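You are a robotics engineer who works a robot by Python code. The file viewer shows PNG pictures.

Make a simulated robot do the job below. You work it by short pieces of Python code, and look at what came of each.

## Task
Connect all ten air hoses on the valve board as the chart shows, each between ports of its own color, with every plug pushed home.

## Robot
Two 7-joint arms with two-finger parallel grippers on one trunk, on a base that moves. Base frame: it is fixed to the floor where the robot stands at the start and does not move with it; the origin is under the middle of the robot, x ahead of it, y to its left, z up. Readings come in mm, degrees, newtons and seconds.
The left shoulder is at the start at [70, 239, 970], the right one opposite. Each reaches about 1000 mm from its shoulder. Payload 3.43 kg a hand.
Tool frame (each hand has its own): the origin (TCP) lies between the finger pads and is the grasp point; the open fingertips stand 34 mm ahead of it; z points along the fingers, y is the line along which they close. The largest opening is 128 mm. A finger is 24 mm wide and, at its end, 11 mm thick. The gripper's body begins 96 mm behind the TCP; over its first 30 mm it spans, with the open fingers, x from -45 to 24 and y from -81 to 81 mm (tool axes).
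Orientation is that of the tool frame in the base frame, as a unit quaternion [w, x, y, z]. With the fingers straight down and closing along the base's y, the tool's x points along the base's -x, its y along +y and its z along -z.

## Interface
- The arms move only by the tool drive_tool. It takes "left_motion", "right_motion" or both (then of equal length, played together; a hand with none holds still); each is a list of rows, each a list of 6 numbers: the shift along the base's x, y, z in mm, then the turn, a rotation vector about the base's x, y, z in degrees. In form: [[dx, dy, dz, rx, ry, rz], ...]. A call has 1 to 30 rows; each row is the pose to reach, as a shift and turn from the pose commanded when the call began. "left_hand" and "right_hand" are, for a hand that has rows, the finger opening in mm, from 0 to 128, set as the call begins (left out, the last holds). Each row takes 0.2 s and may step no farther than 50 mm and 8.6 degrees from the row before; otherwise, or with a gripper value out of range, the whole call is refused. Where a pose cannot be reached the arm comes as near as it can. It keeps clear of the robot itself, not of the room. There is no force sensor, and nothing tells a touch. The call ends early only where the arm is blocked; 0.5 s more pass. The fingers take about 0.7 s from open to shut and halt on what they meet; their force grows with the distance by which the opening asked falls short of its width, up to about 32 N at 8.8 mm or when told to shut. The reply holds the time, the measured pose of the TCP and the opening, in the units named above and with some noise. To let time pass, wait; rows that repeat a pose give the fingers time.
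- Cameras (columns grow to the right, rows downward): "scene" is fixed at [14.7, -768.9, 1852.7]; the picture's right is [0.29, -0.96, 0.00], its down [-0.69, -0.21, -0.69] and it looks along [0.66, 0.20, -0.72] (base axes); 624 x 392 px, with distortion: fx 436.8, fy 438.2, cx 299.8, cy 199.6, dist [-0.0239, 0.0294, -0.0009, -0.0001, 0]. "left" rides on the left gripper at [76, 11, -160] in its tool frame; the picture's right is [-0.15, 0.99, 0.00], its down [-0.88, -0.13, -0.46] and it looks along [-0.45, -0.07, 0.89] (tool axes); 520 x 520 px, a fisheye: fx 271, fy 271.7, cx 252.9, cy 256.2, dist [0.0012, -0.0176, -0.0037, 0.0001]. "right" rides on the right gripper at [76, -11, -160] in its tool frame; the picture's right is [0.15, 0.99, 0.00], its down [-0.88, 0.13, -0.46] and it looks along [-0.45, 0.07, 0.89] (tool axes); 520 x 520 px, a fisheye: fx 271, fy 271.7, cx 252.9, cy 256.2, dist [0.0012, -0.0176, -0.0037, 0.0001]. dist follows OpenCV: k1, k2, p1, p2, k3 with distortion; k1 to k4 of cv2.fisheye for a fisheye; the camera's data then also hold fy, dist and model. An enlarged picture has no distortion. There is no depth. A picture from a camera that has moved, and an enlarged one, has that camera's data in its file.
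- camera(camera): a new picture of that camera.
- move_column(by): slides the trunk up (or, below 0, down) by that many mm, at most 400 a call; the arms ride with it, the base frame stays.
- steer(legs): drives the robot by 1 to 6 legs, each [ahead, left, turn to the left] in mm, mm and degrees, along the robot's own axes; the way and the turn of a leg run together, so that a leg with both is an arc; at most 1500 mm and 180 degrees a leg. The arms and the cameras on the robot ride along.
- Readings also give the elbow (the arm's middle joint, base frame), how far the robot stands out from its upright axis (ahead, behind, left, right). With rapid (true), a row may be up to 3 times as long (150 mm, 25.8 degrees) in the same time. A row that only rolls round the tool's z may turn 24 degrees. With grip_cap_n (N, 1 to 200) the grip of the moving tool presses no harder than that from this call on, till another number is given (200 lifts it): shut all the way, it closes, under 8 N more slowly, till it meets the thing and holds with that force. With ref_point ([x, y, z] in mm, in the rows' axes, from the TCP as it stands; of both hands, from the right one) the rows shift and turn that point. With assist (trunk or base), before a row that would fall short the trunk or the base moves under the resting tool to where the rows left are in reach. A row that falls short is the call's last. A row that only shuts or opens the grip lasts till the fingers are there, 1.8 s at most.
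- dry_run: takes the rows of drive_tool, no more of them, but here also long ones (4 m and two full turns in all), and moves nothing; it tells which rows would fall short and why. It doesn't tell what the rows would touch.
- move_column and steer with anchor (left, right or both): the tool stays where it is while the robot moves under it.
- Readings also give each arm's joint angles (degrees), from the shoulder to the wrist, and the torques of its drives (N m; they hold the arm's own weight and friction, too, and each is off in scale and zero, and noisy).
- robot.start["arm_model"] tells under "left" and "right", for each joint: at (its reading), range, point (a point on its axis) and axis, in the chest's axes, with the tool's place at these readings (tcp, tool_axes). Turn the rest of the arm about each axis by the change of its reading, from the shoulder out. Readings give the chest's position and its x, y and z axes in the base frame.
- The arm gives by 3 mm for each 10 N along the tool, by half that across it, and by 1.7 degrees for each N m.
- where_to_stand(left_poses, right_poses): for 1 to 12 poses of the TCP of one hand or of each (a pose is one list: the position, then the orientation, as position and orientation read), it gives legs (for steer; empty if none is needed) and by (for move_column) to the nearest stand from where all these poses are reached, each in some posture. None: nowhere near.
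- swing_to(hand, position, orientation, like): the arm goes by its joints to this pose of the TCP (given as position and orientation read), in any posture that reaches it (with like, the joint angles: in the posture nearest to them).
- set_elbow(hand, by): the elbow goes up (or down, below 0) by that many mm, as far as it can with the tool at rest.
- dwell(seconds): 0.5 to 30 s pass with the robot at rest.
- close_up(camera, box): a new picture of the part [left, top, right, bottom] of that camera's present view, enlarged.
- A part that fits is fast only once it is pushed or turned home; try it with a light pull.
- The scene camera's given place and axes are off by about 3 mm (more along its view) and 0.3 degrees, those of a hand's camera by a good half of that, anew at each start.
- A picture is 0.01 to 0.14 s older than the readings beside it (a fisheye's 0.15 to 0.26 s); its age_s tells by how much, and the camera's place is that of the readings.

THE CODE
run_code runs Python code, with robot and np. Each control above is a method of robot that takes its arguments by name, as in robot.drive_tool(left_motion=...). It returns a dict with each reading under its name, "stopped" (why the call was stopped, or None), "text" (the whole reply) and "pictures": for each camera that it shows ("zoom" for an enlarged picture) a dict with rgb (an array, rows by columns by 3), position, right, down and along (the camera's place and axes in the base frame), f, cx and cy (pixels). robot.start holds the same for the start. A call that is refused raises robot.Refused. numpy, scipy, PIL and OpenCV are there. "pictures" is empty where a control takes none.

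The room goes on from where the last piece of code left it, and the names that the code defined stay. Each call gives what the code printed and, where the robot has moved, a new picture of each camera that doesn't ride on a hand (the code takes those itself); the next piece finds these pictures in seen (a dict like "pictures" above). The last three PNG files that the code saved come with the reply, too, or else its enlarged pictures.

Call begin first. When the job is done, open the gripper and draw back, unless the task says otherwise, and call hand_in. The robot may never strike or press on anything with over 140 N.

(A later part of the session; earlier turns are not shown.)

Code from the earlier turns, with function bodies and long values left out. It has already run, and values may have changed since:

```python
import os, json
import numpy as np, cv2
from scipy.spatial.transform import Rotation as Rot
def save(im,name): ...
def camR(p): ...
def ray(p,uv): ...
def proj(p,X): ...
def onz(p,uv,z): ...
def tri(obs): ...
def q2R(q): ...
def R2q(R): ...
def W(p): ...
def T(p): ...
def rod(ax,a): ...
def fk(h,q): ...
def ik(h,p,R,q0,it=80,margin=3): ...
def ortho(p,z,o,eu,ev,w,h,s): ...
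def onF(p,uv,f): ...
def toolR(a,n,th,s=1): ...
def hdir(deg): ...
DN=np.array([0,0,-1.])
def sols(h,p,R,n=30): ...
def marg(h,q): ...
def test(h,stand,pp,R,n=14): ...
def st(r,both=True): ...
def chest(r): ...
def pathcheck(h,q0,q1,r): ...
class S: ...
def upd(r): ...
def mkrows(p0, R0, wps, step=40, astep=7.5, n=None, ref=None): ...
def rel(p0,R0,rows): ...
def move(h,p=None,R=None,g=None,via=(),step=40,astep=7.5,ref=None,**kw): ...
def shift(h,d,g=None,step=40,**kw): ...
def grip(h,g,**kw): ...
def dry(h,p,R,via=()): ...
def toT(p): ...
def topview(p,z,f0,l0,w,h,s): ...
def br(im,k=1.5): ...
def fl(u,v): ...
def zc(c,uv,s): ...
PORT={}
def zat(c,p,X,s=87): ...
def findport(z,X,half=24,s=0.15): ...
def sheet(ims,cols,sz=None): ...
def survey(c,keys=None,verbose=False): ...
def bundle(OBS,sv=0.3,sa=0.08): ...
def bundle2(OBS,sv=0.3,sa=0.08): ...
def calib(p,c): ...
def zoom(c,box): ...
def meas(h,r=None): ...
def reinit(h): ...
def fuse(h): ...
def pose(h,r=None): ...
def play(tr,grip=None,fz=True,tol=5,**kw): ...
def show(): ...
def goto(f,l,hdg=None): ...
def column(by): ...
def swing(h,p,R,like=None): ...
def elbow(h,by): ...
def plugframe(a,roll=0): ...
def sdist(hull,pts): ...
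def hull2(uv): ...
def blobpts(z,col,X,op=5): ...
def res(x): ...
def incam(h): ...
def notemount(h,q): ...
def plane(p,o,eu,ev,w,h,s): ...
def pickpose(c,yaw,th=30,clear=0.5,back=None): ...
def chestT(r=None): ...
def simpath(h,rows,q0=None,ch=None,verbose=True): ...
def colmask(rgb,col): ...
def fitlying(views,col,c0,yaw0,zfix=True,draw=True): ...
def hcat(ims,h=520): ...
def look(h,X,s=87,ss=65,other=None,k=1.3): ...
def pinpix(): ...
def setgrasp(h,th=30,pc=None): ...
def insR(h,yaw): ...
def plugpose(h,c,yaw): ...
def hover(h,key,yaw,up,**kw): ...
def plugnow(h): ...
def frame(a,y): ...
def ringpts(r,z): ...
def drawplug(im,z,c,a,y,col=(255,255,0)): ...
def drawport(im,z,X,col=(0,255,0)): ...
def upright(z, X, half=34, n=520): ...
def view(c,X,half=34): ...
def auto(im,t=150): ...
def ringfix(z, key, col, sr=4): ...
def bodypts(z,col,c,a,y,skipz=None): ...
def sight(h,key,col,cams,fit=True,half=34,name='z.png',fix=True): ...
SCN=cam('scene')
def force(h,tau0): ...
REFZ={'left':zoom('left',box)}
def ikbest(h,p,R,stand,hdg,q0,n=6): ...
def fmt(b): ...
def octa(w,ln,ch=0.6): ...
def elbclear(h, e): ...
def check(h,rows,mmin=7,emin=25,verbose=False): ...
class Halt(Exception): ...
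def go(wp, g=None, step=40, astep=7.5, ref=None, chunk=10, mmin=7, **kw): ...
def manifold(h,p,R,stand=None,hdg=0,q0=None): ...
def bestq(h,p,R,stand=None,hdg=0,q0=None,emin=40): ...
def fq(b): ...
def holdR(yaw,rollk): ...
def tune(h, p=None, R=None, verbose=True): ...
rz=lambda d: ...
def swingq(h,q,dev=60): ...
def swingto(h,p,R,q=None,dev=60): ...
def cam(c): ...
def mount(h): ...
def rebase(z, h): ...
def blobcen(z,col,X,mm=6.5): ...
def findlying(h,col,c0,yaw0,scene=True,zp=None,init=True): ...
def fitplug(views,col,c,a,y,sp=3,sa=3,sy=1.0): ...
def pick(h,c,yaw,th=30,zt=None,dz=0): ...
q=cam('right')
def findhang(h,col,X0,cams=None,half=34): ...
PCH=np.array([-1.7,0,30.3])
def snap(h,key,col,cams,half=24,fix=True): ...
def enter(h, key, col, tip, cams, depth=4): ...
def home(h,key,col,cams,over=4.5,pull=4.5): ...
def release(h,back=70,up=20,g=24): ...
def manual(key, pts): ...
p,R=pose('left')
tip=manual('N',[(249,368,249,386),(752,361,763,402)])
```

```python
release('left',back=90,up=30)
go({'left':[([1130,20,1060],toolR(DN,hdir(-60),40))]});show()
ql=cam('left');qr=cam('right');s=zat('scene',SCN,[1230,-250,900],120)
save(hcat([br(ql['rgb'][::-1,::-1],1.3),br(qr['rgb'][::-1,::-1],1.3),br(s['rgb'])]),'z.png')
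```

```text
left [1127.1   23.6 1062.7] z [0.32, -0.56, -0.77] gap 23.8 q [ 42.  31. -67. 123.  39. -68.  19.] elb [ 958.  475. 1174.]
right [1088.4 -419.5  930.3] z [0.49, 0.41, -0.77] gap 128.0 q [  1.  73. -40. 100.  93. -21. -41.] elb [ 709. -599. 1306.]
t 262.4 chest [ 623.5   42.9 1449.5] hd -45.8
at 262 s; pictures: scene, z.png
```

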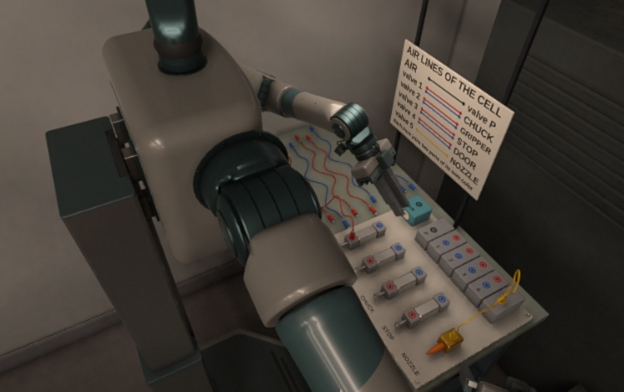

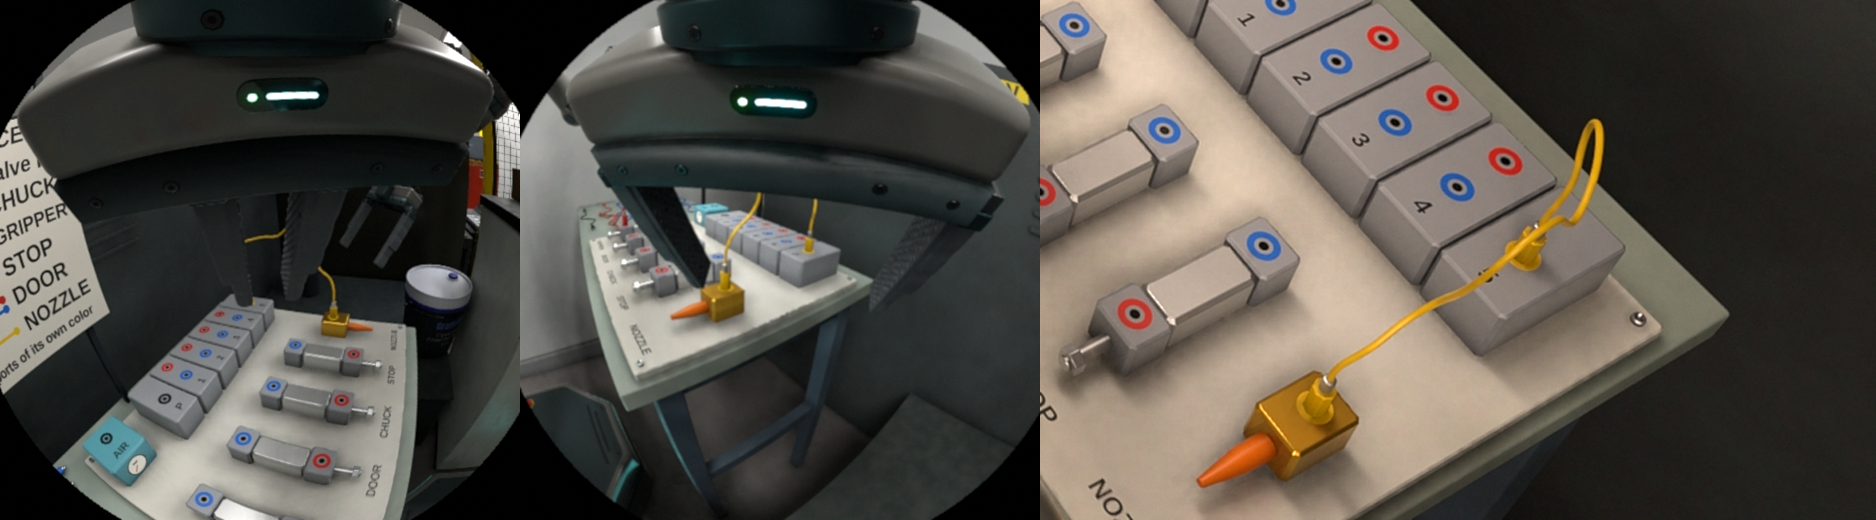

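```python
qs=[50,-5,-80,60,45,-55,0]
for key in ('4r','4b','3r'):
    for stand,hdg in (([640,40,1330],0),([640,40,1250],0),([630,70,1330],-15),([630,70,1250],-15),([630,100,1300],-25)):
        out=[]
        for yaw in (-70,-90):
            pp,RR=plugpose('left',PORT[key]+[0,0,12],yaw);out.append(fq(bestq('left',pp,RR,stand,hdg,qs)))
        print(key,stand,hdg,' | '.join(out))
```

```text
4r [640, 40, 1330] 0 m=15 q=[ 67.  -8. -90.  46.  81. -48. -18.] elb=[1094.  188. 1169.] | m=4 q=[ 69. -19. -90.  16. 105. -57. -65.] elb=[1075.  111. 1189.]
4r [640, 40, 1250] 0 m=18 q=[ 74.  -5. -90.  56.  82. -53. -11.] elb=[1116.  212. 1137.] | m=13 q=[ 75. -10. -90.  38. 101. -59. -49.] elb=[1110.  173. 1146.]
4r [630, 70, 1330] -15 m=25 q=[ 49.   2. -46.  61.  44. -69. -18.] elb=[1084.  192. 1067.] | m=26 q=[ 57.   3. -54.  48.  64. -67. -45.] elb=[1114.  184. 1112.]
4r [630, 70, 1250] -15 m=25 q=[ 52.   2. -41.  69.  42. -79. -15.] elb=[1096.  191. 1004.] | m=25 q=[ 57.   2. -43.  57.  56. -79. -41.] elb=[1116.  183. 1037.]
4r [630, 100, 1300] -25 m=26 q=[ 41.   3. -24.  73.  30. -82. -21.] elb=[1076.  172.  999.] | m=25 q=[ 46.   2. -19.  62.  37. -85. -47.] elb=[1093.  155. 1024.]
4b [640, 40, 1330] 0 m=19 q=[ 66.  -4. -91.  59.  72. -49.  -6.] elb=[1097.  221. 1160.] | m=15 q=[ 68.  -8. -91.  45.  94. -53. -44.] elb=[1096.  192. 1172.]
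4b [640, 40, 1250] 0 m=22 q=[ 73.  -1. -91.  68.  75. -54.  -0.] elb=[1117.  238. 1129.] | m=19 q=[ 74.  -4. -89.  55.  93. -58. -36.] elb=[1116.  217. 1133.]
4b [630, 70, 1330] -15 m=26 q=[ 44.   3. -44.  71.  39. -73. -14.] elb=[1061.  204. 1038.] | m=26 q=[ 49.   3. -45.  61.  53. -74. -40.] elb=[1086.  197. 1068.]
4b [630, 70, 1250] -15 m=25 q=[ 47.   2. -40.  79.  38. -84. -11.] elb=[1075.  196.  975.] | m=26 q=[ 52.   3. -41.  69.  52. -84. -35.] elb=[1098.  196. 1004.]
4b [630, 100, 1300] -25 m=27 q=[ 37.   4. -26.  81.  29. -85. -16.] elb=[1056.  182.  978.] | m=26 q=[ 41.   3. -21.  72.  37. -88. -42.] elb=[1071.  168.  997.]
3r [640, 40, 1330] 0 m=23 q=[ 67.   0. -90.  56.  79. -49. -16.] elb=[1103.  250. 1166.] | m=18 q=[ 68.  -5. -89.  39.  99. -56. -55.] elb=[1102.  209. 1176.]
3r [640, 40, 1250] 0 m=25 q=[ 67.   2. -77.  65.  71. -61. -12.] elb=[1107.  266. 1093.] | m=22 q=[ 76.  -1. -91.  50. 101. -58. -46.] elb=[1122.  240. 1145.]
3r [630, 70, 1330] -15 m=25 q=[ 41.   2. -30.  70.  35. -78. -27.] elb=[1050.  207. 1025.] | m=26 q=[ 47.   3. -31.  58.  47. -80. -51.] elb=[1081.  202. 1060.]
3r [630, 70, 1250] -15 m=29 q=[ 47.   6. -35.  77.  41. -85. -18.] elb=[1084.  226.  978.] | m=25 q=[ 50.   2. -27.  66.  46. -90. -46.] elb=[1092.  198.  995.]
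3r [630, 100, 1300] -25 m=28 q=[ 37.   6. -18.  80.  30. -87. -25.] elb=[1062.  202.  977.] | m=25 q=[ 41.   6. -16.  70.  39. -90. -48.] elb=[1087.  195. 1002.]
at 262 s; pictures: none, as the robot has not moved
```

```python
go({'right':[([1150,-440,1130],toolR(DN,hdir(20),60))]})
go({'right':[([1230,-300,1230],toolR(DN,hdir(5),75))]},g={'right':40});show()
b=bestq('right',*pose('right'));print(fq(b))
M=manifold('right',*pose('right'));print([(m[1].round().tolist(),round(m[2])) for m in M[::5]])
```

```text
left [1127.6   23.3 1061.7] z [0.32, -0.56, -0.77] gap 23.8 q [ 42.  31. -67. 124.  40. -68.  20.] elb [ 962.  477. 1172.]
right [1230.9 -302.7 1232.8] z [0.96, 0.08, -0.26] gap 39.9 q [  7.  44.  -8. 134.  13. -57.  36.] elb [ 753. -492. 1139.]
t 266.9 chest [ 624.1   43.8 1444.6] hd -45.8
m=11 q=[ 11.   4.  21. 133.  27. -74. -15.] elb=[ 801. -240. 1033.]
[([908.0, -56.0, 1103.0], 0), ([862.0, -119.0, 1059.0], 10), ([816.0, -203.0, 1035.0], 11), ([781.0, -296.0, 1038.0], 11), ([759.0, -386.0, 1067.0], 11), ([752.0, -463.0, 1116.0], 11), ([758.0, -522.0, 1175.0], 11), ([772.0, -561.0, 1236.0], 11), ([788.0, -582.0, 1288.0], 11), ([804.0, -591.0, 1328.0], 11), ([818.0, -595.0, 1360.0], 11), ([833.0, -595.0, 1390.0], 11), ([849.0, -592.0, 1421.0], 11), ([871.0, -583.0, 1458.0], 11)]
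at 267 s; pictures: scene
```

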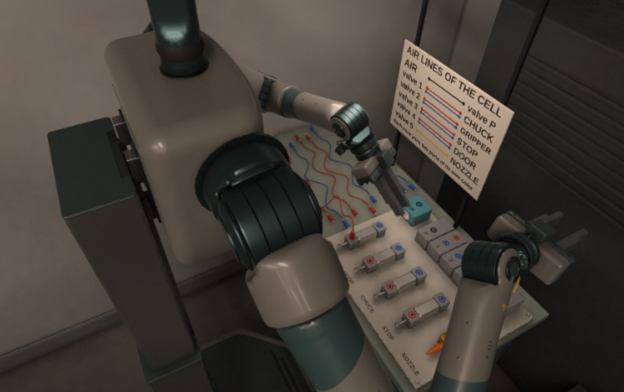

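```python
elbow('left',-90);show()
goto(615,190);elbow('right',-85);show()
def setcol(z):
    by=z-S.r['chest position'][2]
    cl=[elbclear(h,T(S.r[h+'_elbow'])+[0,0,min(by,0)]) for h in ('left','right')]
    if min(cl)<40: print('column refused',cl);raise Halt()
    column(float(by))
def prepick(c,yaw,h='left',th=30,up=75,dev=120):
    p,R=pickpose(c,yaw,th);pre=p-hdir(yaw)*25+[0,0,up];b=bestq(h,pre,R);print(fq(b),'| at plug',fq(bestq(h,p,R)))
    return pre,R,b[0]
go({'left':[([1200,270,1080],toolR(DN,hdir(-60),50))]},g={'left':26});show()
setcol(1350)
pre,R,q=prepick([1262,257],-90)
pathcheck('left',S.r['left_joint angles'],q,S.r)
```

```text
left [1126.7   23.9 1062.7] z [0.32, -0.56, -0.77] gap 23.8 q [ 24.  20. -43. 123.  37. -83.  -0.] elb [ 889.  403. 1081.]
right [1232.1 -304.5 1232.7] z [0.96, 0.08, -0.26] gap 39.9 q [  7.  44.  -8. 134.  13. -56.  36.] elb [ 753. -492. 1139.]
t 268.3 chest [ 622.7   42.6 1445.5] hd -45.8
left [1122.   168.6 1062.3] z [0.32, -0.55, -0.77] gap 23.8 q [ 24.  20. -43. 123.  37. -83.  -0.] elb [ 877.  547. 1079.]
right [1224.7 -158.5 1234.3] z [0.96, 0.08, -0.26] gap 39.9 q [  7.  23.   8. 134.  23. -65.   8.] elb [ 759. -226. 1059.]
t 271.6 chest [ 616.8  186.  1445.2] hd -45.7
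left [1200.1  268.6 1081.4] z [0.38, -0.66, -0.65] gap 26.0 q [ 24.  31. -32. 116.  55. -67. -15.] elb [ 864.  631. 1114.]
right [1224.7 -158.3 1234.7] z [0.96, 0.09, -0.26] gap 39.9 q [  7.  23.   8. 134.  23. -65.   8.] elb [ 759. -224. 1058.]
t 272.9 chest [ 616.9  186.5 1445.2] hd -45.7
column refused [np.float64(34.47288321595556), np.float64(64.09784349181433)]
Traceback (most recent call last):
  File "code82", line 13, in <module>
    setcol(1350)
    ~~~~~~^^^^^^
  File "code82", line 7, in setcol
    if min(cl)<40: print('column refused',cl);raise Halt()
                                              ^^^^^^^^^^^^
Halt
at 273 s; pictures: scene
```

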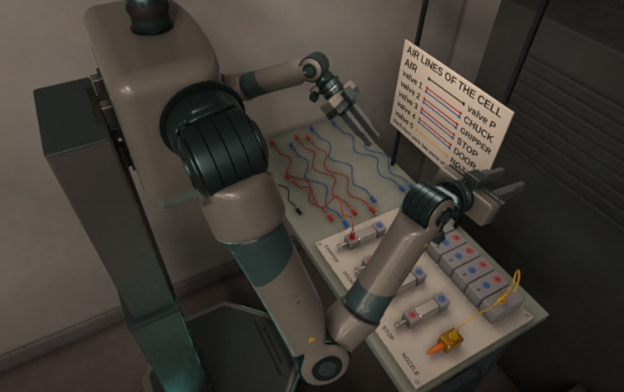

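```python
elbow('left',-55);setcol(1350);show()
pre,R,q=prepick([1262,257],-90)
pathcheck('left',S.r['left_joint angles'],q,S.r)
swingto('left',pre,R,q,dev=60)
go({'left':[(pre+[0,-10,-35],R)]});show()
c,yaw=findlying('left','b',[1262,257],-90)
```

```text
left [1199.5  270.1  986.9] z [0.38, -0.66, -0.64] gap 26.0 q [ 17.  16. -14. 116.  50. -83. -28.] elb [836. 537. 963.]
right [1224.6 -158.5 1137.7] z [0.96, 0.08, -0.26] gap 39.9 q [  7.  23.   8. 134.  23. -65.   7.] elb [ 759. -223.  959.]
t 275.8 chest [ 616.8  186.  1349.9] hd -45.7
m=26 q=[ 30.  14. -10.  66.  77. -89.  96.] elb=[ 924.  524. 1006.] | at plug m=26 q=[ 31.   6.  -1.  52.  65. -89.  82.] elb=[ 933.  468. 1000.]
  elbow [839. 537. 964.] wrist [1106.  427. 1140.] tcp [1197.  271.  988.]
  elbow [854. 535. 969.] wrist [1142.  438. 1118.] tcp [1214.  277.  961.]
  elbow [869. 533. 975.] wrist [1174.  451. 1095.] tcp [1227.  283.  938.]
  elbow [883. 531. 982.] wrist [1202.  466. 1072.] tcp [1238.  290.  919.]
  elbow [897. 529. 989.] wrist [1227.  481. 1048.] tcp [1248.  296.  903.]
  elbow [911. 526. 997.] wrist [1246.  496. 1024.] tcp [1255.  302.  891.]
  elbow [ 924.  524. 1006.] wrist [1262.  511. 1000.] tcp [1262.  307.  882.]
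left [1262.3  295.9  848. ] z [-0.0, -0.87, -0.5] gap 26.0 q [ 30.  12. -10.  60.  76. -87.  91.] elb [ 924.  509. 1005.]
right [1225.8 -157.6 1137.4] z [0.96, 0.09, -0.26] gap 39.9 q [  7.  23.   8. 134.  23. -65.   7.] elb [ 758. -220.  964.]
t 280.3 chest [ 616.8  186.3 1349.8] hd -45.7
plug [1257.2  257.8  785.5] -95.0
at 280 s; pictures: scene, z.png
```

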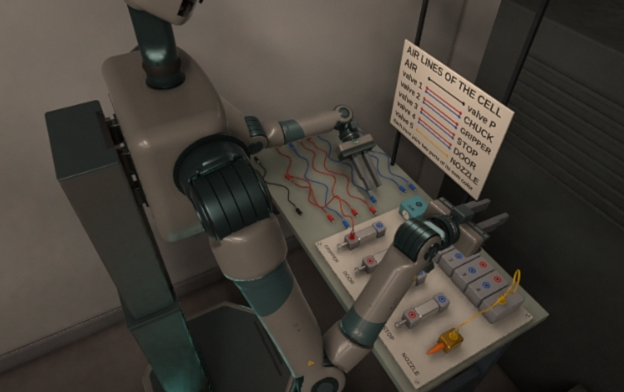

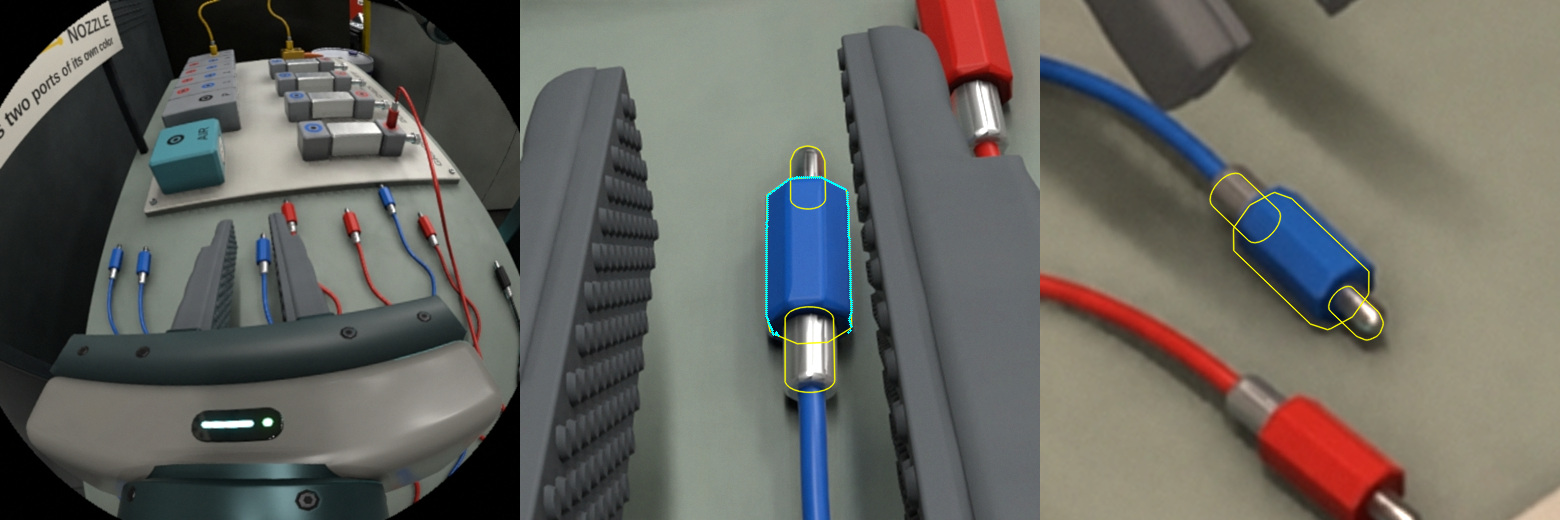

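```python
def lift(f0):
    R=pose('left')[1];zt=S.r['chest position'][2];p=pose('left')[0]
    go({'left':[([p[0],p[1]+35,890],R),([0.75*f0+0.25*1285,350,1000],holdR(-85,10))]},step=30)
    go({'left':[([0.4*f0+0.6*1285,340,1150],holdR(-75,45))]},step=25)
    s1=zat('scene',SCN,[1200,420,900],170)
    go({'left':[([1285,310,1330-(1450-zt)],holdR(-70,60))]},step=25)
    if zt<1445: column(1450-zt)
    s2=zat('scene',SCN,[1200,350,950],170)
    save(np.hstack([br(s1['rgb']),br(s2['rgb'])]),'s.png');show()
grip('left',24)
z1=pick('left',c+[0.3,0.3,0],-93)
save(hcat([auto(REFZ['left']['rgb']),auto(z1['rgb'])]),'z.png')
if 11<S.r['left_finger_gap']<13: lift(c[0])
```

```text
gap 11.9 pc [-5.6 -0.  32. ]
left [1284.8  309.1 1329.4] z [0.71, -0.66, -0.25] gap 11.8 q [ 32.  16.  -5. 122.  50. -75. 108.] elb [ 930.  536. 1115.]
right [1225.6 -157.3 1236.8] z [0.96, 0.09, -0.26] gap 39.9 q [  7.  22.   8. 134.  23. -65.   7.] elb [ 757. -222. 1060.]
t 292.0 chest [ 616.2  186.8 1449.7] hd -45.7
at 292 s; pictures: scene, z.png, s.png
```

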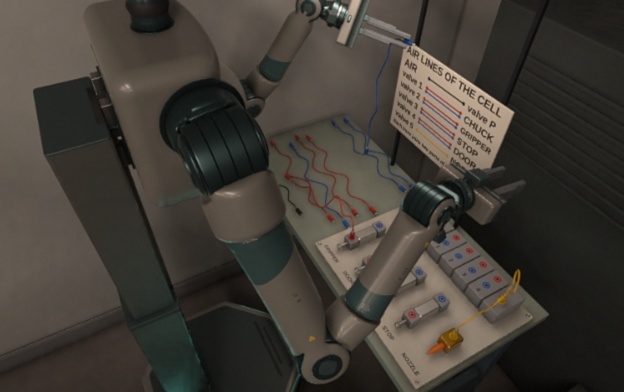

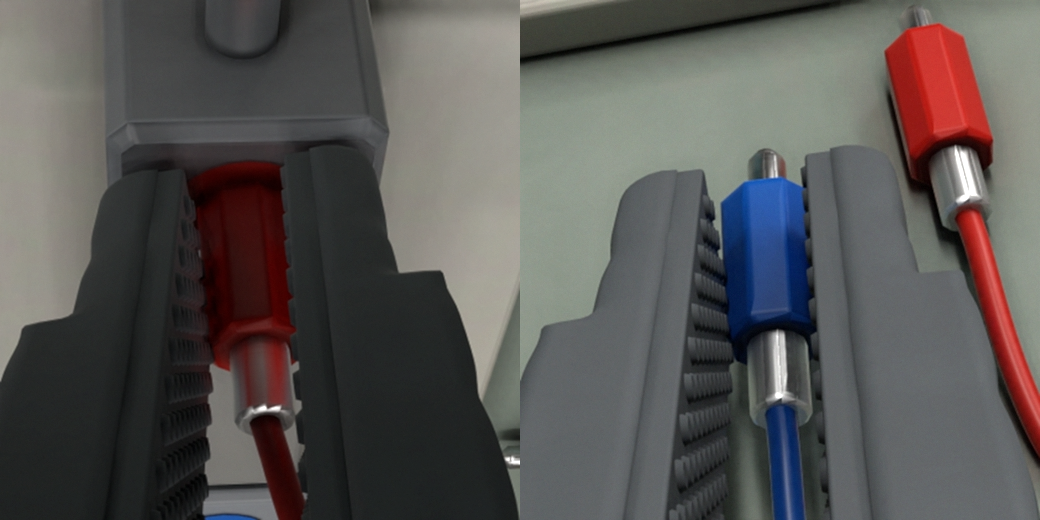

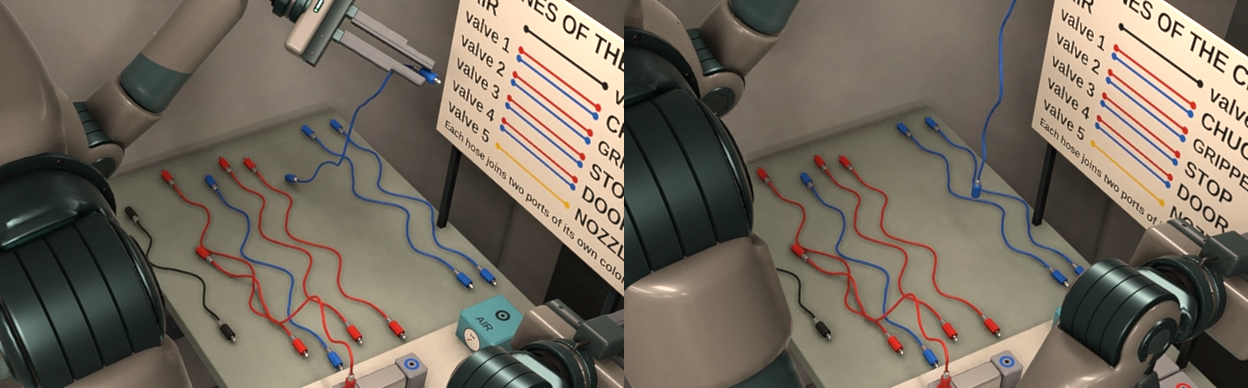

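```python
QOBS=np.array([36,19,-67,106,13,-91,67.])
def toobs(L0=140):
    p=np.array([1190,L0,960.]);R=toolR(DN,hdir(0),30);c,C=chestT();q,ok=ik('right',C.T@(p-c),C.T@R,QOBS)
    swingto('right',p,R,q,dev=130);grip('right',50)
pathcheck('right',S.r['right_joint angles'],QOBS,S.r)
toobs()
go({'left':[([1270,100,1330],holdR(-80,50))]},step=14)
upd(robot.dwell(seconds=3));show()
c,a=findhang('right','b',[1278,152,890])
```

```text
elbow [ 758. -221. 1063.] wrist [ 995. -176. 1300.] tcp [1222. -156. 1239.]
  elbow [ 792. -211. 1067.] wrist [1034. -121. 1285.] tcp [1246.  -75. 1192.]
  elbow [ 824. -200. 1074.] wrist [1062.  -62. 1270.] tcp [1252.    2. 1145.]
  elbow [ 854. -190. 1083.] wrist [1078.   -1. 1251.] tcp [1243.   67. 1097.]
  elbow [ 883. -181. 1094.] wrist [1082.   57. 1228.] tcp [1225.  113. 1050.]
  elbow [ 909. -173. 1107.] wrist [1077.  106. 1200.] tcp [1203.  138. 1003.]
  elbow [ 934. -166. 1123.] wrist [1067.  142. 1165.] tcp [1184.  140.  960.]
left [1269.8  100.6 1329.7] z [0.53, -0.79, -0.32] gap 11.8 q [ 38.  -2. -21. 114.  40. -79. 116.] elb [ 977.  396. 1136.]
right [1189.6  138.5  959.5] z [0.5, 0.0, -0.87] gap 49.7 q [ 37.  20. -68. 106.  14. -90.  68.] elb [ 939. -172. 1128.]
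t 308.0 chest [ 617.9  186.3 1451.4] hd -45.7
tri [1280.3  149.3  887.5] [0.86, 0.86]
[1279.1  148.6  892.3] [  2.7   1.8 -57.2]
at 309 s; pictures: scene, z.png
```

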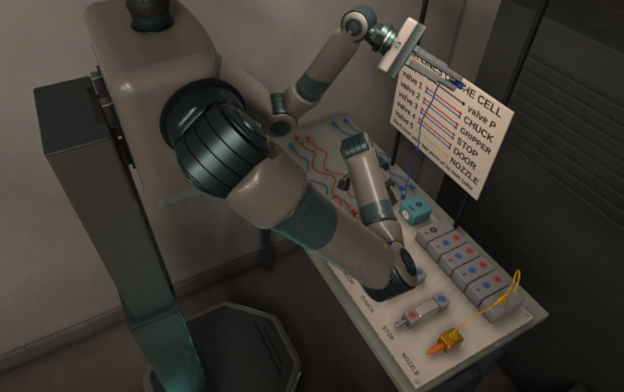

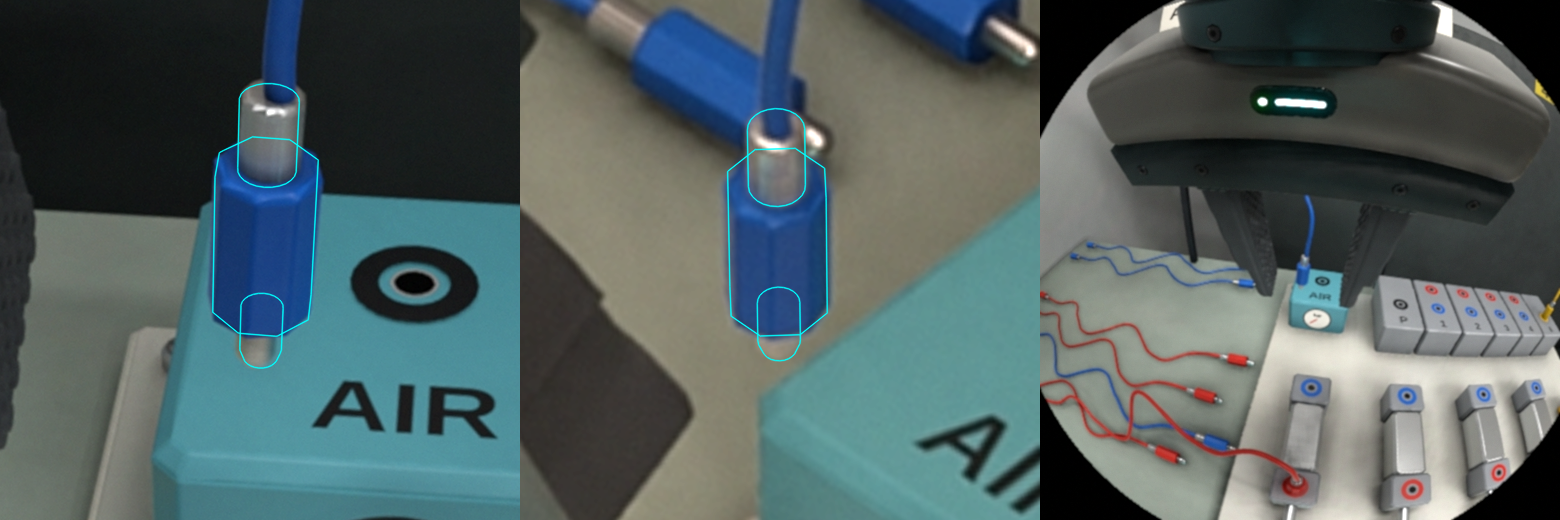

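```python
lib15=r'''
def ownview(h,X,half=30):
    q=rebase(cam(h),h);return upright(rebase(zat(h,q,X,87),h),X,half)
def catch(col,c,a,close=True,yaw=0):
    h='right';Rg=toolR(a,hdir(yaw),30);pg=c-Rg@PCH
    go({h:[(pg-Rg[:,2]*45,Rg)]},g={h:38});go({h:[(pg,Rg)]},step=12);upd(robot.dwell(seconds=1.2))
    v=ownview(h,c);c2,a2,y2=c,a,Rg[:,1]
    if col!='k':
        uv=blobcen(v,col,c);d=ray(v,uv)[0];n=Rg[:,1];w=c-v['position']
        c2=c+n*(n@(d*(w@d)-w))
        for it in range(3): (c2,a2,y2),pts=fitplug([v],col,c2,a2,y2,sp=np.array([3,3,0.05]),sa=0.05,sy=3)
    im=auto(v['rgb']);drawplug(im,v,c2,a2,y2,(0,255,255));p,R=pose(h);d=c2-(p+R@PCH);print('shift',d)
    ims=[im]
    if close and np.linalg.norm(d)<9:
        go({h:[(p+d,R)]},step=4,fz=False);print('gap',grip(h,0));setgrasp(h,30,PCH)
        cc,aa,yy=plugnow(h);v=ownview(h,cc);im=auto(v['rgb']);drawplug(im,v,cc,aa,yy,(0,255,255));ims.append(im)
    save(hcat(ims),'z.png')
'''
open('lib15.py','w').write(lib15); exec(lib15)
a=np.array([np.radians(2.7),np.radians(3.3),-1]);a/=np.linalg.norm(a)
catch('b',c,a)
```

```text
shift [ 1.7 -4.3 -0.1]
gap 12.5
at 313 s; pictures: scene, z.png
```

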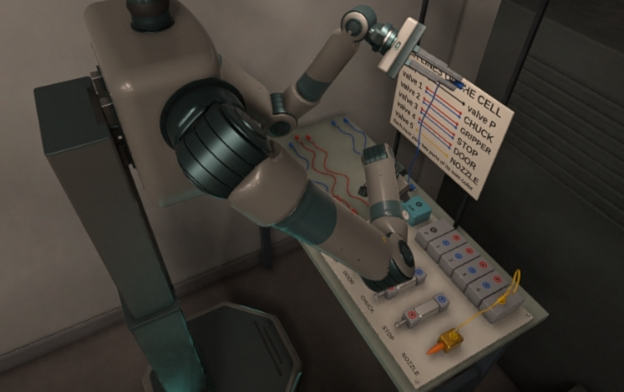

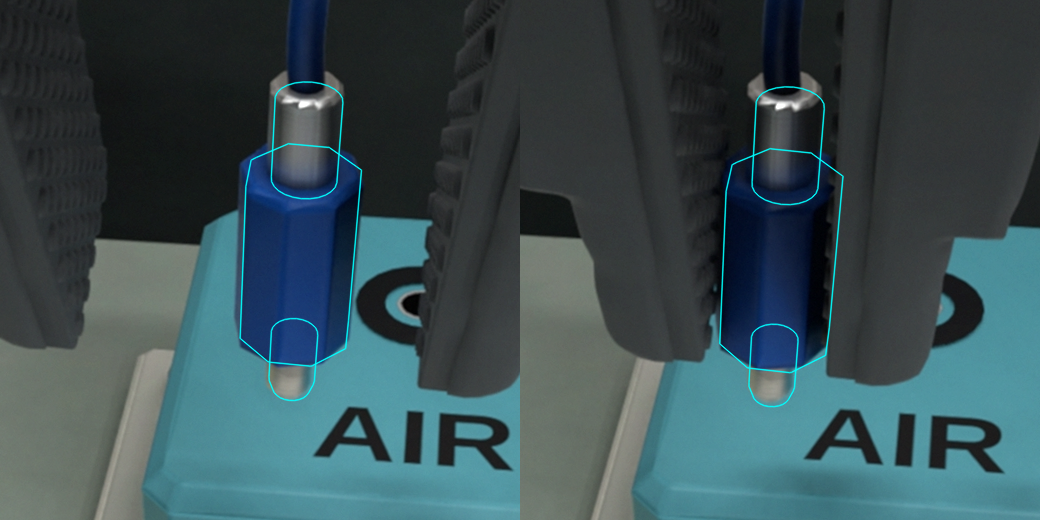

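```python
go({'left':[([1260,200,1230],holdR(-80,50))]},step=20)
go({'right':[(pose('right')[0]+[0,-20,40],pose('right')[1])]})
pr,Rr=plugpose('right',[1230,60,985],10);pl,Rl=plugpose('left',[1260,250,1060],-65)
for key in ('4r','4b'):
    for stand,hdg in (([630,80,1400],-15),([630,80,1450],-15),([630,100,1400],-20),([630,100,1450],-20)):
        pp,RR=plugpose('left',PORT[key]+[0,0,12],-75);print(key,stand,hdg,fq(bestq('left',pp,RR,stand,hdg,qs)))
for key in ('Db','Dr','Sb','Sr'):
    pp,RR=plugpose('right',PORT[key]+[0,0,12],0);print(key,fq(bestq('right',pp,RR,[630,100,1400],-20)))
o=simpath('left',mkrows(*pose('left'),[(pl,Rl)],ref=S.pc['left'],step=80,astep=20))
```

```text
4r [630, 80, 1400] -15 m=25 q=[ 56.   2. -68.  45.  65. -51. -26.] elb=[1103.  189. 1168.]
4r [630, 80, 1450] -15 m=21 q=[ 59.  -2. -88.  30.  89. -39. -36.] elb=[1100.  154. 1233.]
4r [630, 100, 1400] -20 m=26 q=[ 48.   3. -46.  49.  47. -60. -28.] elb=[1088.  186. 1130.]
4r [630, 100, 1450] -20 m=25 q=[ 52.   2. -63.  37.  64. -47. -31.] elb=[1099.  173. 1200.]
4b [630, 80, 1400] -15 m=25 q=[ 46.   2. -52.  58.  47. -61. -23.] elb=[1065.  204. 1115.]
4b [630, 80, 1450] -15 m=25 q=[ 49.   2. -66.  48.  58. -49. -23.] elb=[1077.  197. 1181.]
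4b [630, 100, 1400] -20 m=26 q=[ 41.   3. -41.  61.  39. -66. -24.] elb=[1058.  200. 1094.]
4b [630, 100, 1450] -20 m=26 q=[ 42.   3. -48.  52.  44. -56. -26.] elb=[1063.  196. 1149.]
Db m=25 q=[ 26.   2. -63.  94.   4. -82.  45.] elb=[ 807. -205. 1023.]
Dr m=25 q=[  7.   2. -54. 109. -10. -87.  34.] elb=[ 685. -164.  978.]
Sb m=27 q=[ 12.   4. -26. 100.   6. -80.   7.] elb=[ 721. -205.  990.]
Sr m=25 q=[ -2.   2. -18. 115.   2. -83.  -1.] elb=[ 624. -158.  972.]
True [ 29.  16. -18. 110.  62. -69.  84.] [ 914.  531. 1101.]
True [ 32.  21. -23. 105.  70. -70.  64.] [ 930.  563. 1123.]
True [ 36.  24. -27. 101.  74. -73.  45.] [ 946.  582. 1145.]
True [ 39.  26. -32.  99.  74. -76.  28.] [ 960.  594. 1164.]
True [ 42.  27. -38.  98.  72. -79.  13.] [ 971.  601. 1179.]
True [ 44.  28. -43.  99.  67. -80.  -0.] [ 977.  607. 1190.]
True [ 46.  30. -49. 101.  61. -80. -13.] [ 980.  614. 1198.]
at 317 s; pictures: scene
```

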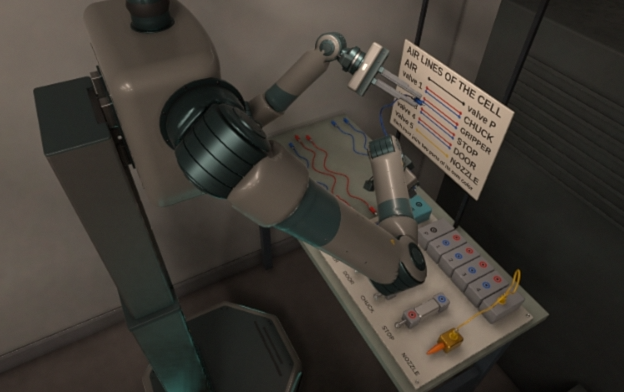

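```python
pr,Rr=plugpose('right',[1220,40,960],0);pl,Rl=plugpose('left',[1250,240,1050],-65)
go({'left':[(pl,Rl)],'right':[(pr,Rr)]},ref=dict(S.pc),step=30);show()
elbow('left',-60)
pr,Rr=plugpose('right',PORT['Db']+[0,0,22+7],0);pl,Rl=plugpose('left',[1240,230,955],-68)
go({'left':[(pl,Rl)],'right':[(pr+[0,0,25],Rr)]},step=25);go({'right':[(pr,Rr)]},step=10);show()
def aim(h,key,col,cams,half=26):
    c,a,y=plugnow(h);X=PORT[key];S.vs=[];ims=[]
    for cn in cams:
        z=view(cn,X+[0,0,17],half);z2,sc,off=ringfix(z,key,col)
        S.vs.append(z);im=auto(z['rgb'],140);u=proj(z2 if sc>0.2 else z,X)[0];print(cn,'ring',round(sc,2),'hole px',u.round())
        if sc>0.2: cv2.drawMarker(im,(int(round(u[0])),int(round(u[1]))),(0,255,0),cv2.MARKER_CROSS,8,1)
        for yy in range(0,520,10): cv2.line(im,(0,yy),(12 if yy%50==0 else 5,yy),(255,255,255),1)
        if sc>0.2:
            for dx in (-2.8,2.8):
                k=z['f']/np.linalg.norm(X-z['position']);x=int(round(u[0]+dx*k));cv2.line(im,(x,int(u[1])-25),(x,int(u[1])-15),(0,255,0),1)
        ims.append(im)
    print('cmd tip',c+22*a-X);save(hcat(ims),'z.png')
aim('right','Db','b',['right','left'])
```

```text
left [1239.1  260.3 1076.6] z [0.21, -0.45, -0.87] gap 11.8 q [ 44.  29. -48. 103.  59. -80. -11.] elb [ 971.  612. 1190.]
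right [1204.1   41.   985.5] z [0.5, 0.0, -0.87] gap 12.5 q [ 38.  32. -64. 112.  20. -86.  65.] elb [ 923. -257. 1159.]
t 321.4 chest [ 617.7  186.7 1450.9] hd -45.7
left [1232.6  252.4  980.1] z [0.19, -0.46, -0.87] gap 11.8 q [ 28.  18. -33.  95.  46. -84. -30.] elb [ 908.  538. 1101.]
right [1164.6   28.8  883.4] z [0.5, 0.0, -0.87] gap 12.5 q [ 29.  33. -68. 106.  11. -75.  68.] elb [ 872. -258. 1129.]
t 325.2 chest [ 617.3  186.4 1451.3] hd -45.7
right ring 0.66 hole px [266. 398.]
left ring 0.77 hole px [267. 409.]
cmd tip [-0.2  0.1  7.1]
at 325 s; pictures: scene, z.png
```

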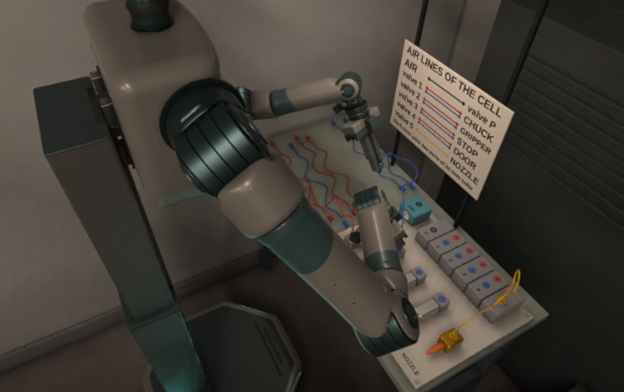

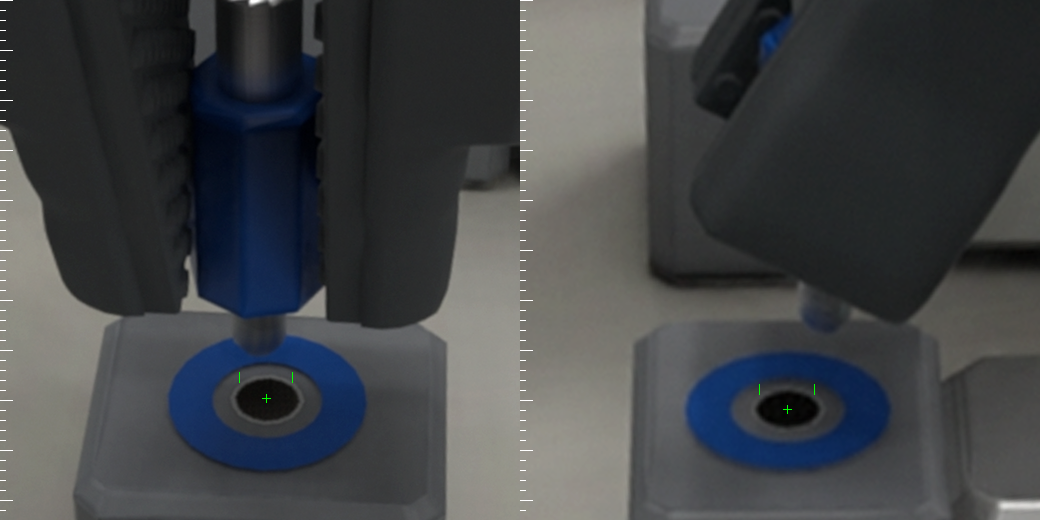

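```python
def adjust(h,tip,up=4.5):
    p,R=pose(h);go({h:[(p+[-tip[0],-tip[1],-(tip[2]-up)],R)]},step=3,fz=False)
tip=manual('Db',[(259,355,266,398),(825,333,787,409)])
adjust('right',tip);aim('right','Db','b',['right','left'])
```

```text
tip [-3.8  0.5 10.2] [0.04, 0.04]
right ring 0.68 hole px [261. 384.]
left ring 0.68 hole px [267. 408.]
cmd tip [ 3.5 -0.4  1.4]
at 326 s; pictures: scene, z.png
```

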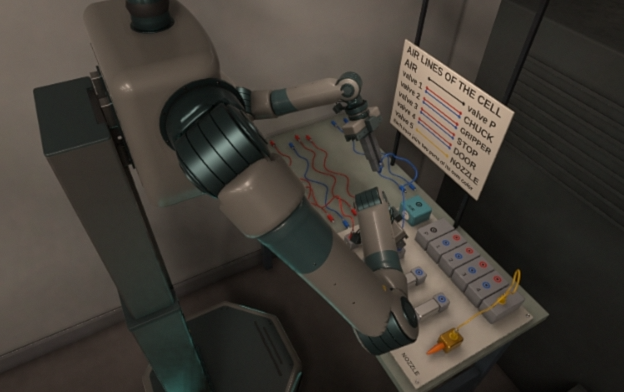

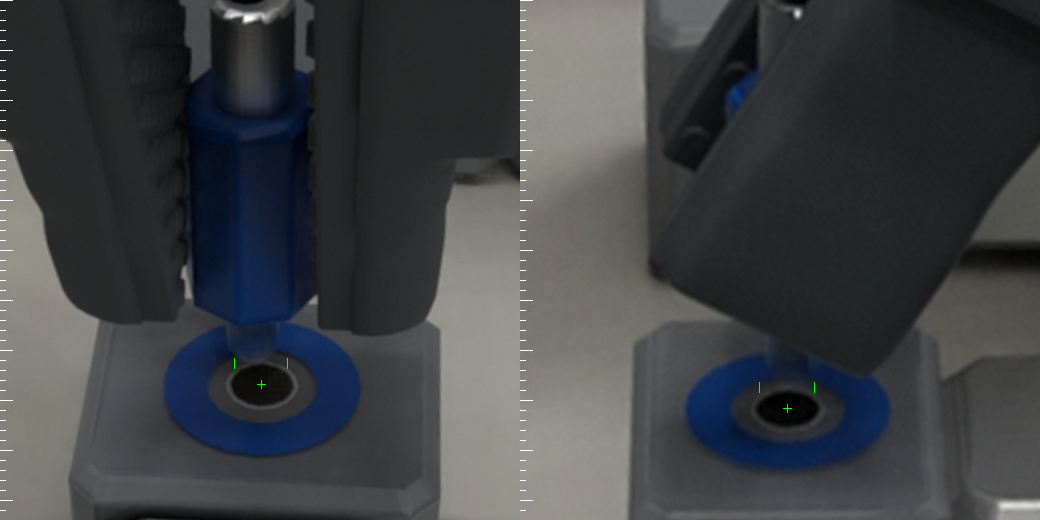

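```python
def seat(h,key,col,tip,cams):
    enter(h,key,col,tip,cams,depth=4.0);os.replace('z.png','e.png')
    f=force(h,S.tau0)
    if f[2]<-11: print('high force, stop');return
    S.z3-=1.5;home(h,key,col,cams)
tip=manual('Db',[(252,363,261,384),(790,381,787,408)])
seat('right','Db','b',tip,['right','left'])
```

```text
tip [-0.4  0.8  4.3] [0.15, 0.15]
enter: meas-cmd [-2.4  0.7  1.6] force [ 4.   0.6 -5.8]
push: meas-cmd [-0.6  0.7  5.7] force [  6.3   2.2 -16.5] gap 12.4
pull: meas-cmd [-0.1  0.8 -3.6] moved [0.5 0.1 0.3] force [ 0.5 -2.1  9.9]
face in tool [ 6.3  0.4 37.2] expected [ 4.3  0.  40.7]
at 331 s; pictures: scene, e.png, z.png
```

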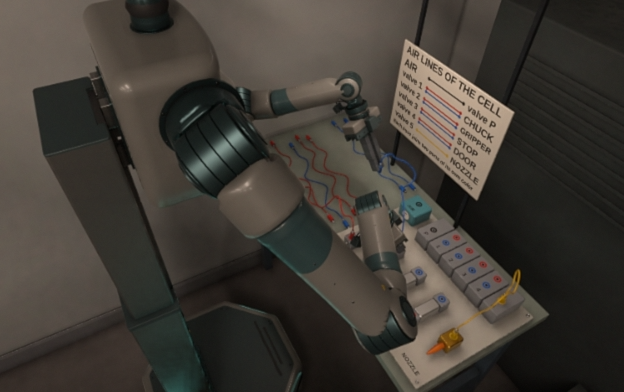

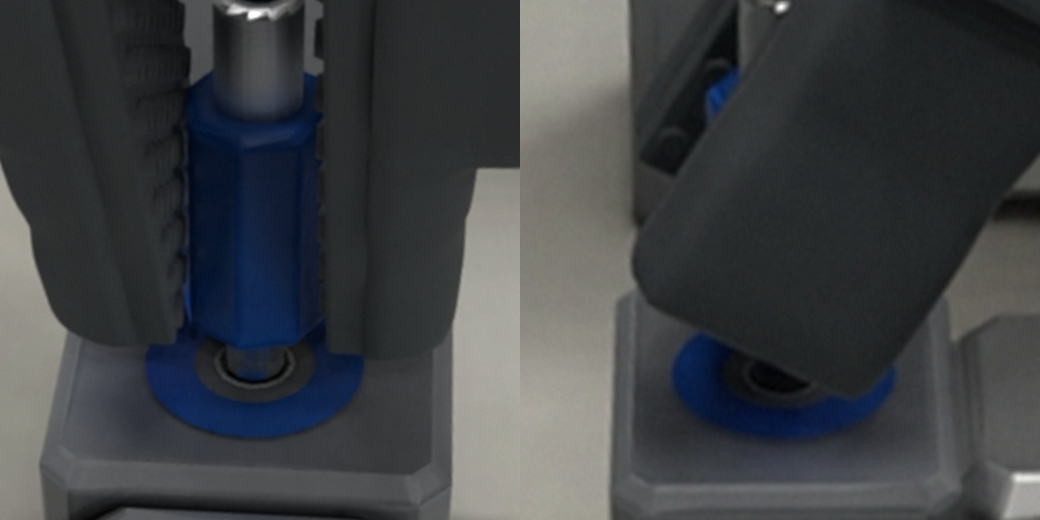

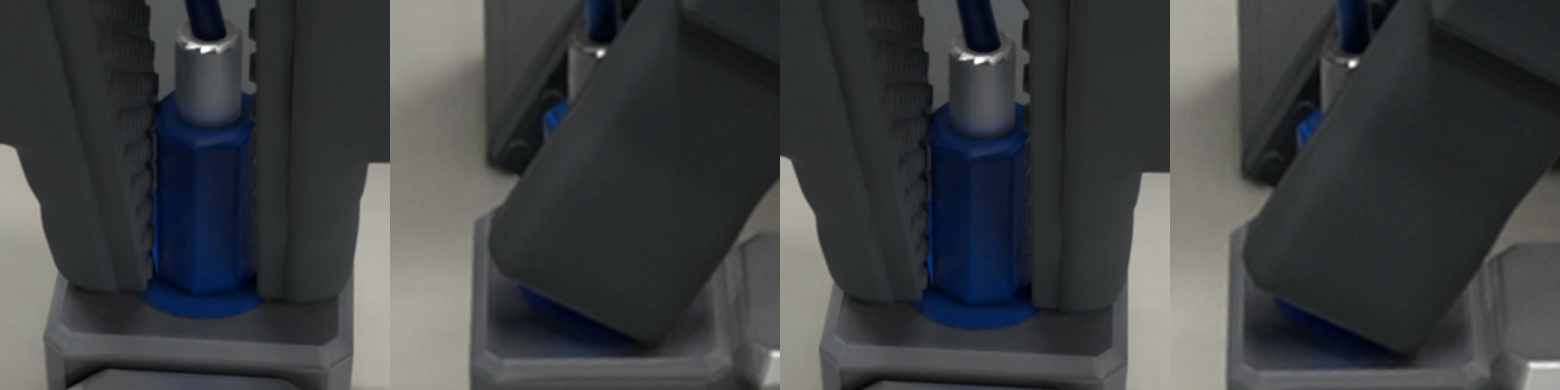

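```python
PCH=np.array([-2.2,0,32.4])
def verify(key,cams,name='v.png'):
    ims=[];X=PORT[key]
    for cn in cams:
        v=view(cn,X+[0,0,16],26);v2,sc,off=ringfix(v,key,'k' if key in('AIR','P') else ('y' if key in ('5','N') else key[1]))
        im=auto(v['rgb'],140);drawplug(im,v2 if sc>0.2 else v,X+[0,0,12],DN,np.array([0,1.,0]));ims.append(im)
    save(hcat(ims),name)
release('right',back=80,up=25);verify('Db',['right','left'])
go({'right':[([1090,-20,1060],toolR(DN,hdir(5),45))]},mmin=4);show()
s=zat('scene',SCN,[1200,50,950],150);save(br(s['rgb']),'s.png')
```

```text
CHECK right ik True margin 3 at 3 [ 28.  49. -66. 141.   2. -86.  71.] elbow clear 172 end [ 28.  49. -66. 141.   2. -86.  71.] [ 832. -358. 1187.]
Traceback (most recent call last):
  File "code91", line 10, in <module>
    go({'right':[([1090,-20,1060],toolR(DN,hdir(5),45))]},mmin=4);show()
    ~~^^^^^^^^^^^^^^^^^^^^^^^^^^^^^^^^^^^^^^^^^^^^^^^^^^^^^^^^^^^
Halt
at 335 s; pictures: scene, v.png
```

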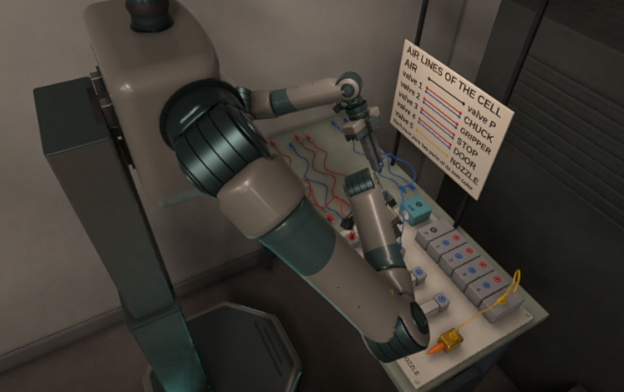

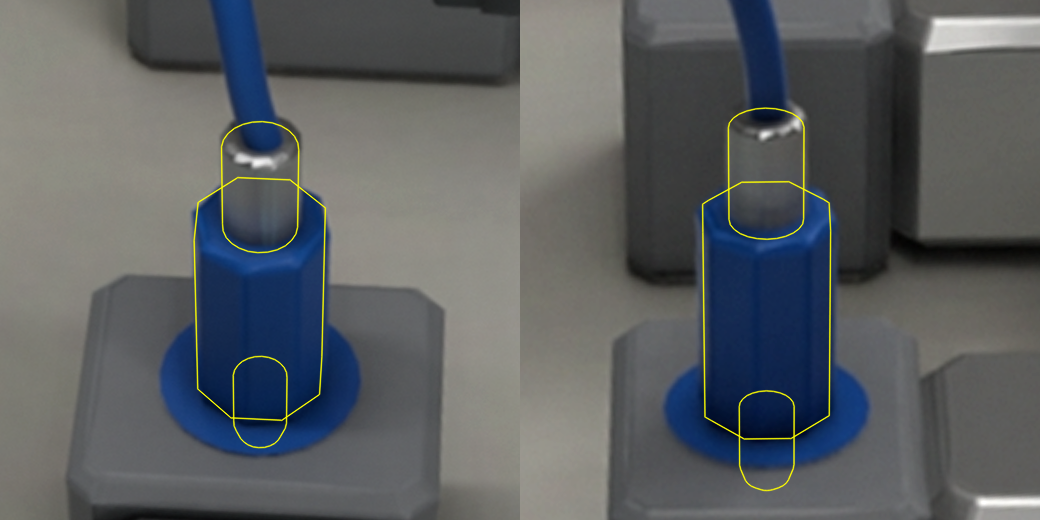

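```python
go({'right':[([1160,-60,1060],toolR(DN,hdir(5),40)),([1200,-130,1170],toolR(DN,hdir(10),55))]});show()
pl,Rl=plugpose('left',[1260,330,1000],-55)
# where the left plug ends after the base move
def ride(X,f,l,dh):
    c,C=chestT();x,y,a=S.r['robot x, y, heading'];b=T([x,y,0]);Rz=Rot.from_euler('z',dh-(a+45),degrees=True).as_matrix()
    return Rz@(np.array(X,float)-b)+[f,l,0]
print(ride(plugnow('left')[0],625,100,-20),ride(pose('right')[0],625,100,-20),ride(T(S.r['right_elbow']),625,100,-20))
s=zat('scene',SCN,[1200,50,950],150);save(br(s['rgb']),'s.png')
```

```text
left [1232.2  250.6  981. ] z [0.19, -0.46, -0.87] gap 11.8 q [ 29.  18. -33.  95.  46. -84. -30.] elb [ 910.  536. 1102.]
right [1201.  -131.6 1169.2] z [0.81, 0.14, -0.57] gap 24.2 q [ 36.  66. -53. 133.  20. -59.  61.] elb [ 807. -439. 1303.]
t 337.5 chest [ 617.3  185.7 1449.6] hd -45.7
[1232.1  -67.1  955. ] [1075.2 -394.5 1169.8] [ 602.1 -555.5 1303.3]
at 338 s; pictures: scene, s.png
```

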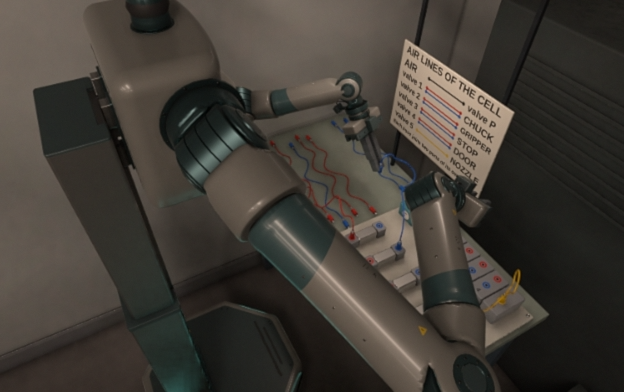

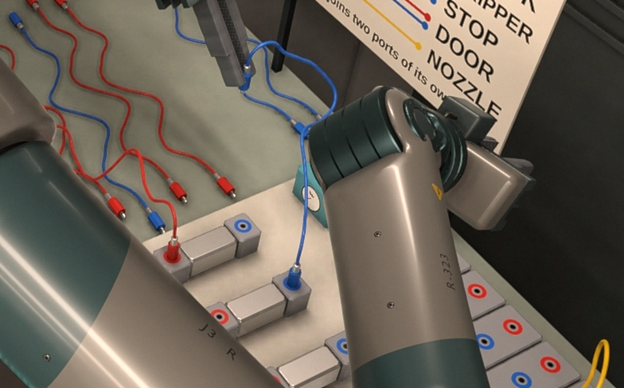

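```python
pl,Rl=plugpose('left',[1150,250,1030],-55)
go({'left':[(pl,Rl)]},step=30);show()
print(ride(plugnow('left')[0],625,100,0),ride(plugnow('left')[0],625,100,-20))
s0=zat('scene',SCN,[1200,50,950],150)
goto(625,100,-65);show()
s=zat('scene',SCN,[1200,0,950],150);ql=cam('left');save(hcat([br(s0['rgb']),br(s['rgb']),br(ql['rgb'][::-1,::-1])],388),'s.png')
```

```text
left [1138.4  267.4 1055.4] z [0.29, -0.41, -0.87] gap 11.8 q [ 21.  21. -30. 123.  40. -97.  -6.] elb [ 858.  565. 1081.]
right [1200.2 -130.2 1168.6] z [0.81, 0.14, -0.57] gap 24.2 q [ 36.  66. -53. 133.  20. -59.  61.] elb [ 807. -438. 1303.]
t 339.1 chest [ 616.8  185.8 1449.6] hd -45.7
[1162.4  169.  1030.1] [1153.6  -18.9 1030.1]
left [1147.6   -3.  1054.9] z [0.14, -0.48, -0.87] gap 11.8 q [ 21.  21. -30. 123.  39. -97.  -6.] elb [ 982.  369. 1080.]
right [1073.  -397.4 1168.3] z [0.81, -0.14, -0.57] gap 24.2 q [ 36.  66. -53. 133.  20. -59.  61.] elb [ 603. -552. 1305.]
t 342.2 chest [ 629.6   95.5 1450.2] hd -65.0
at 342 s; pictures: scene, s.png
```

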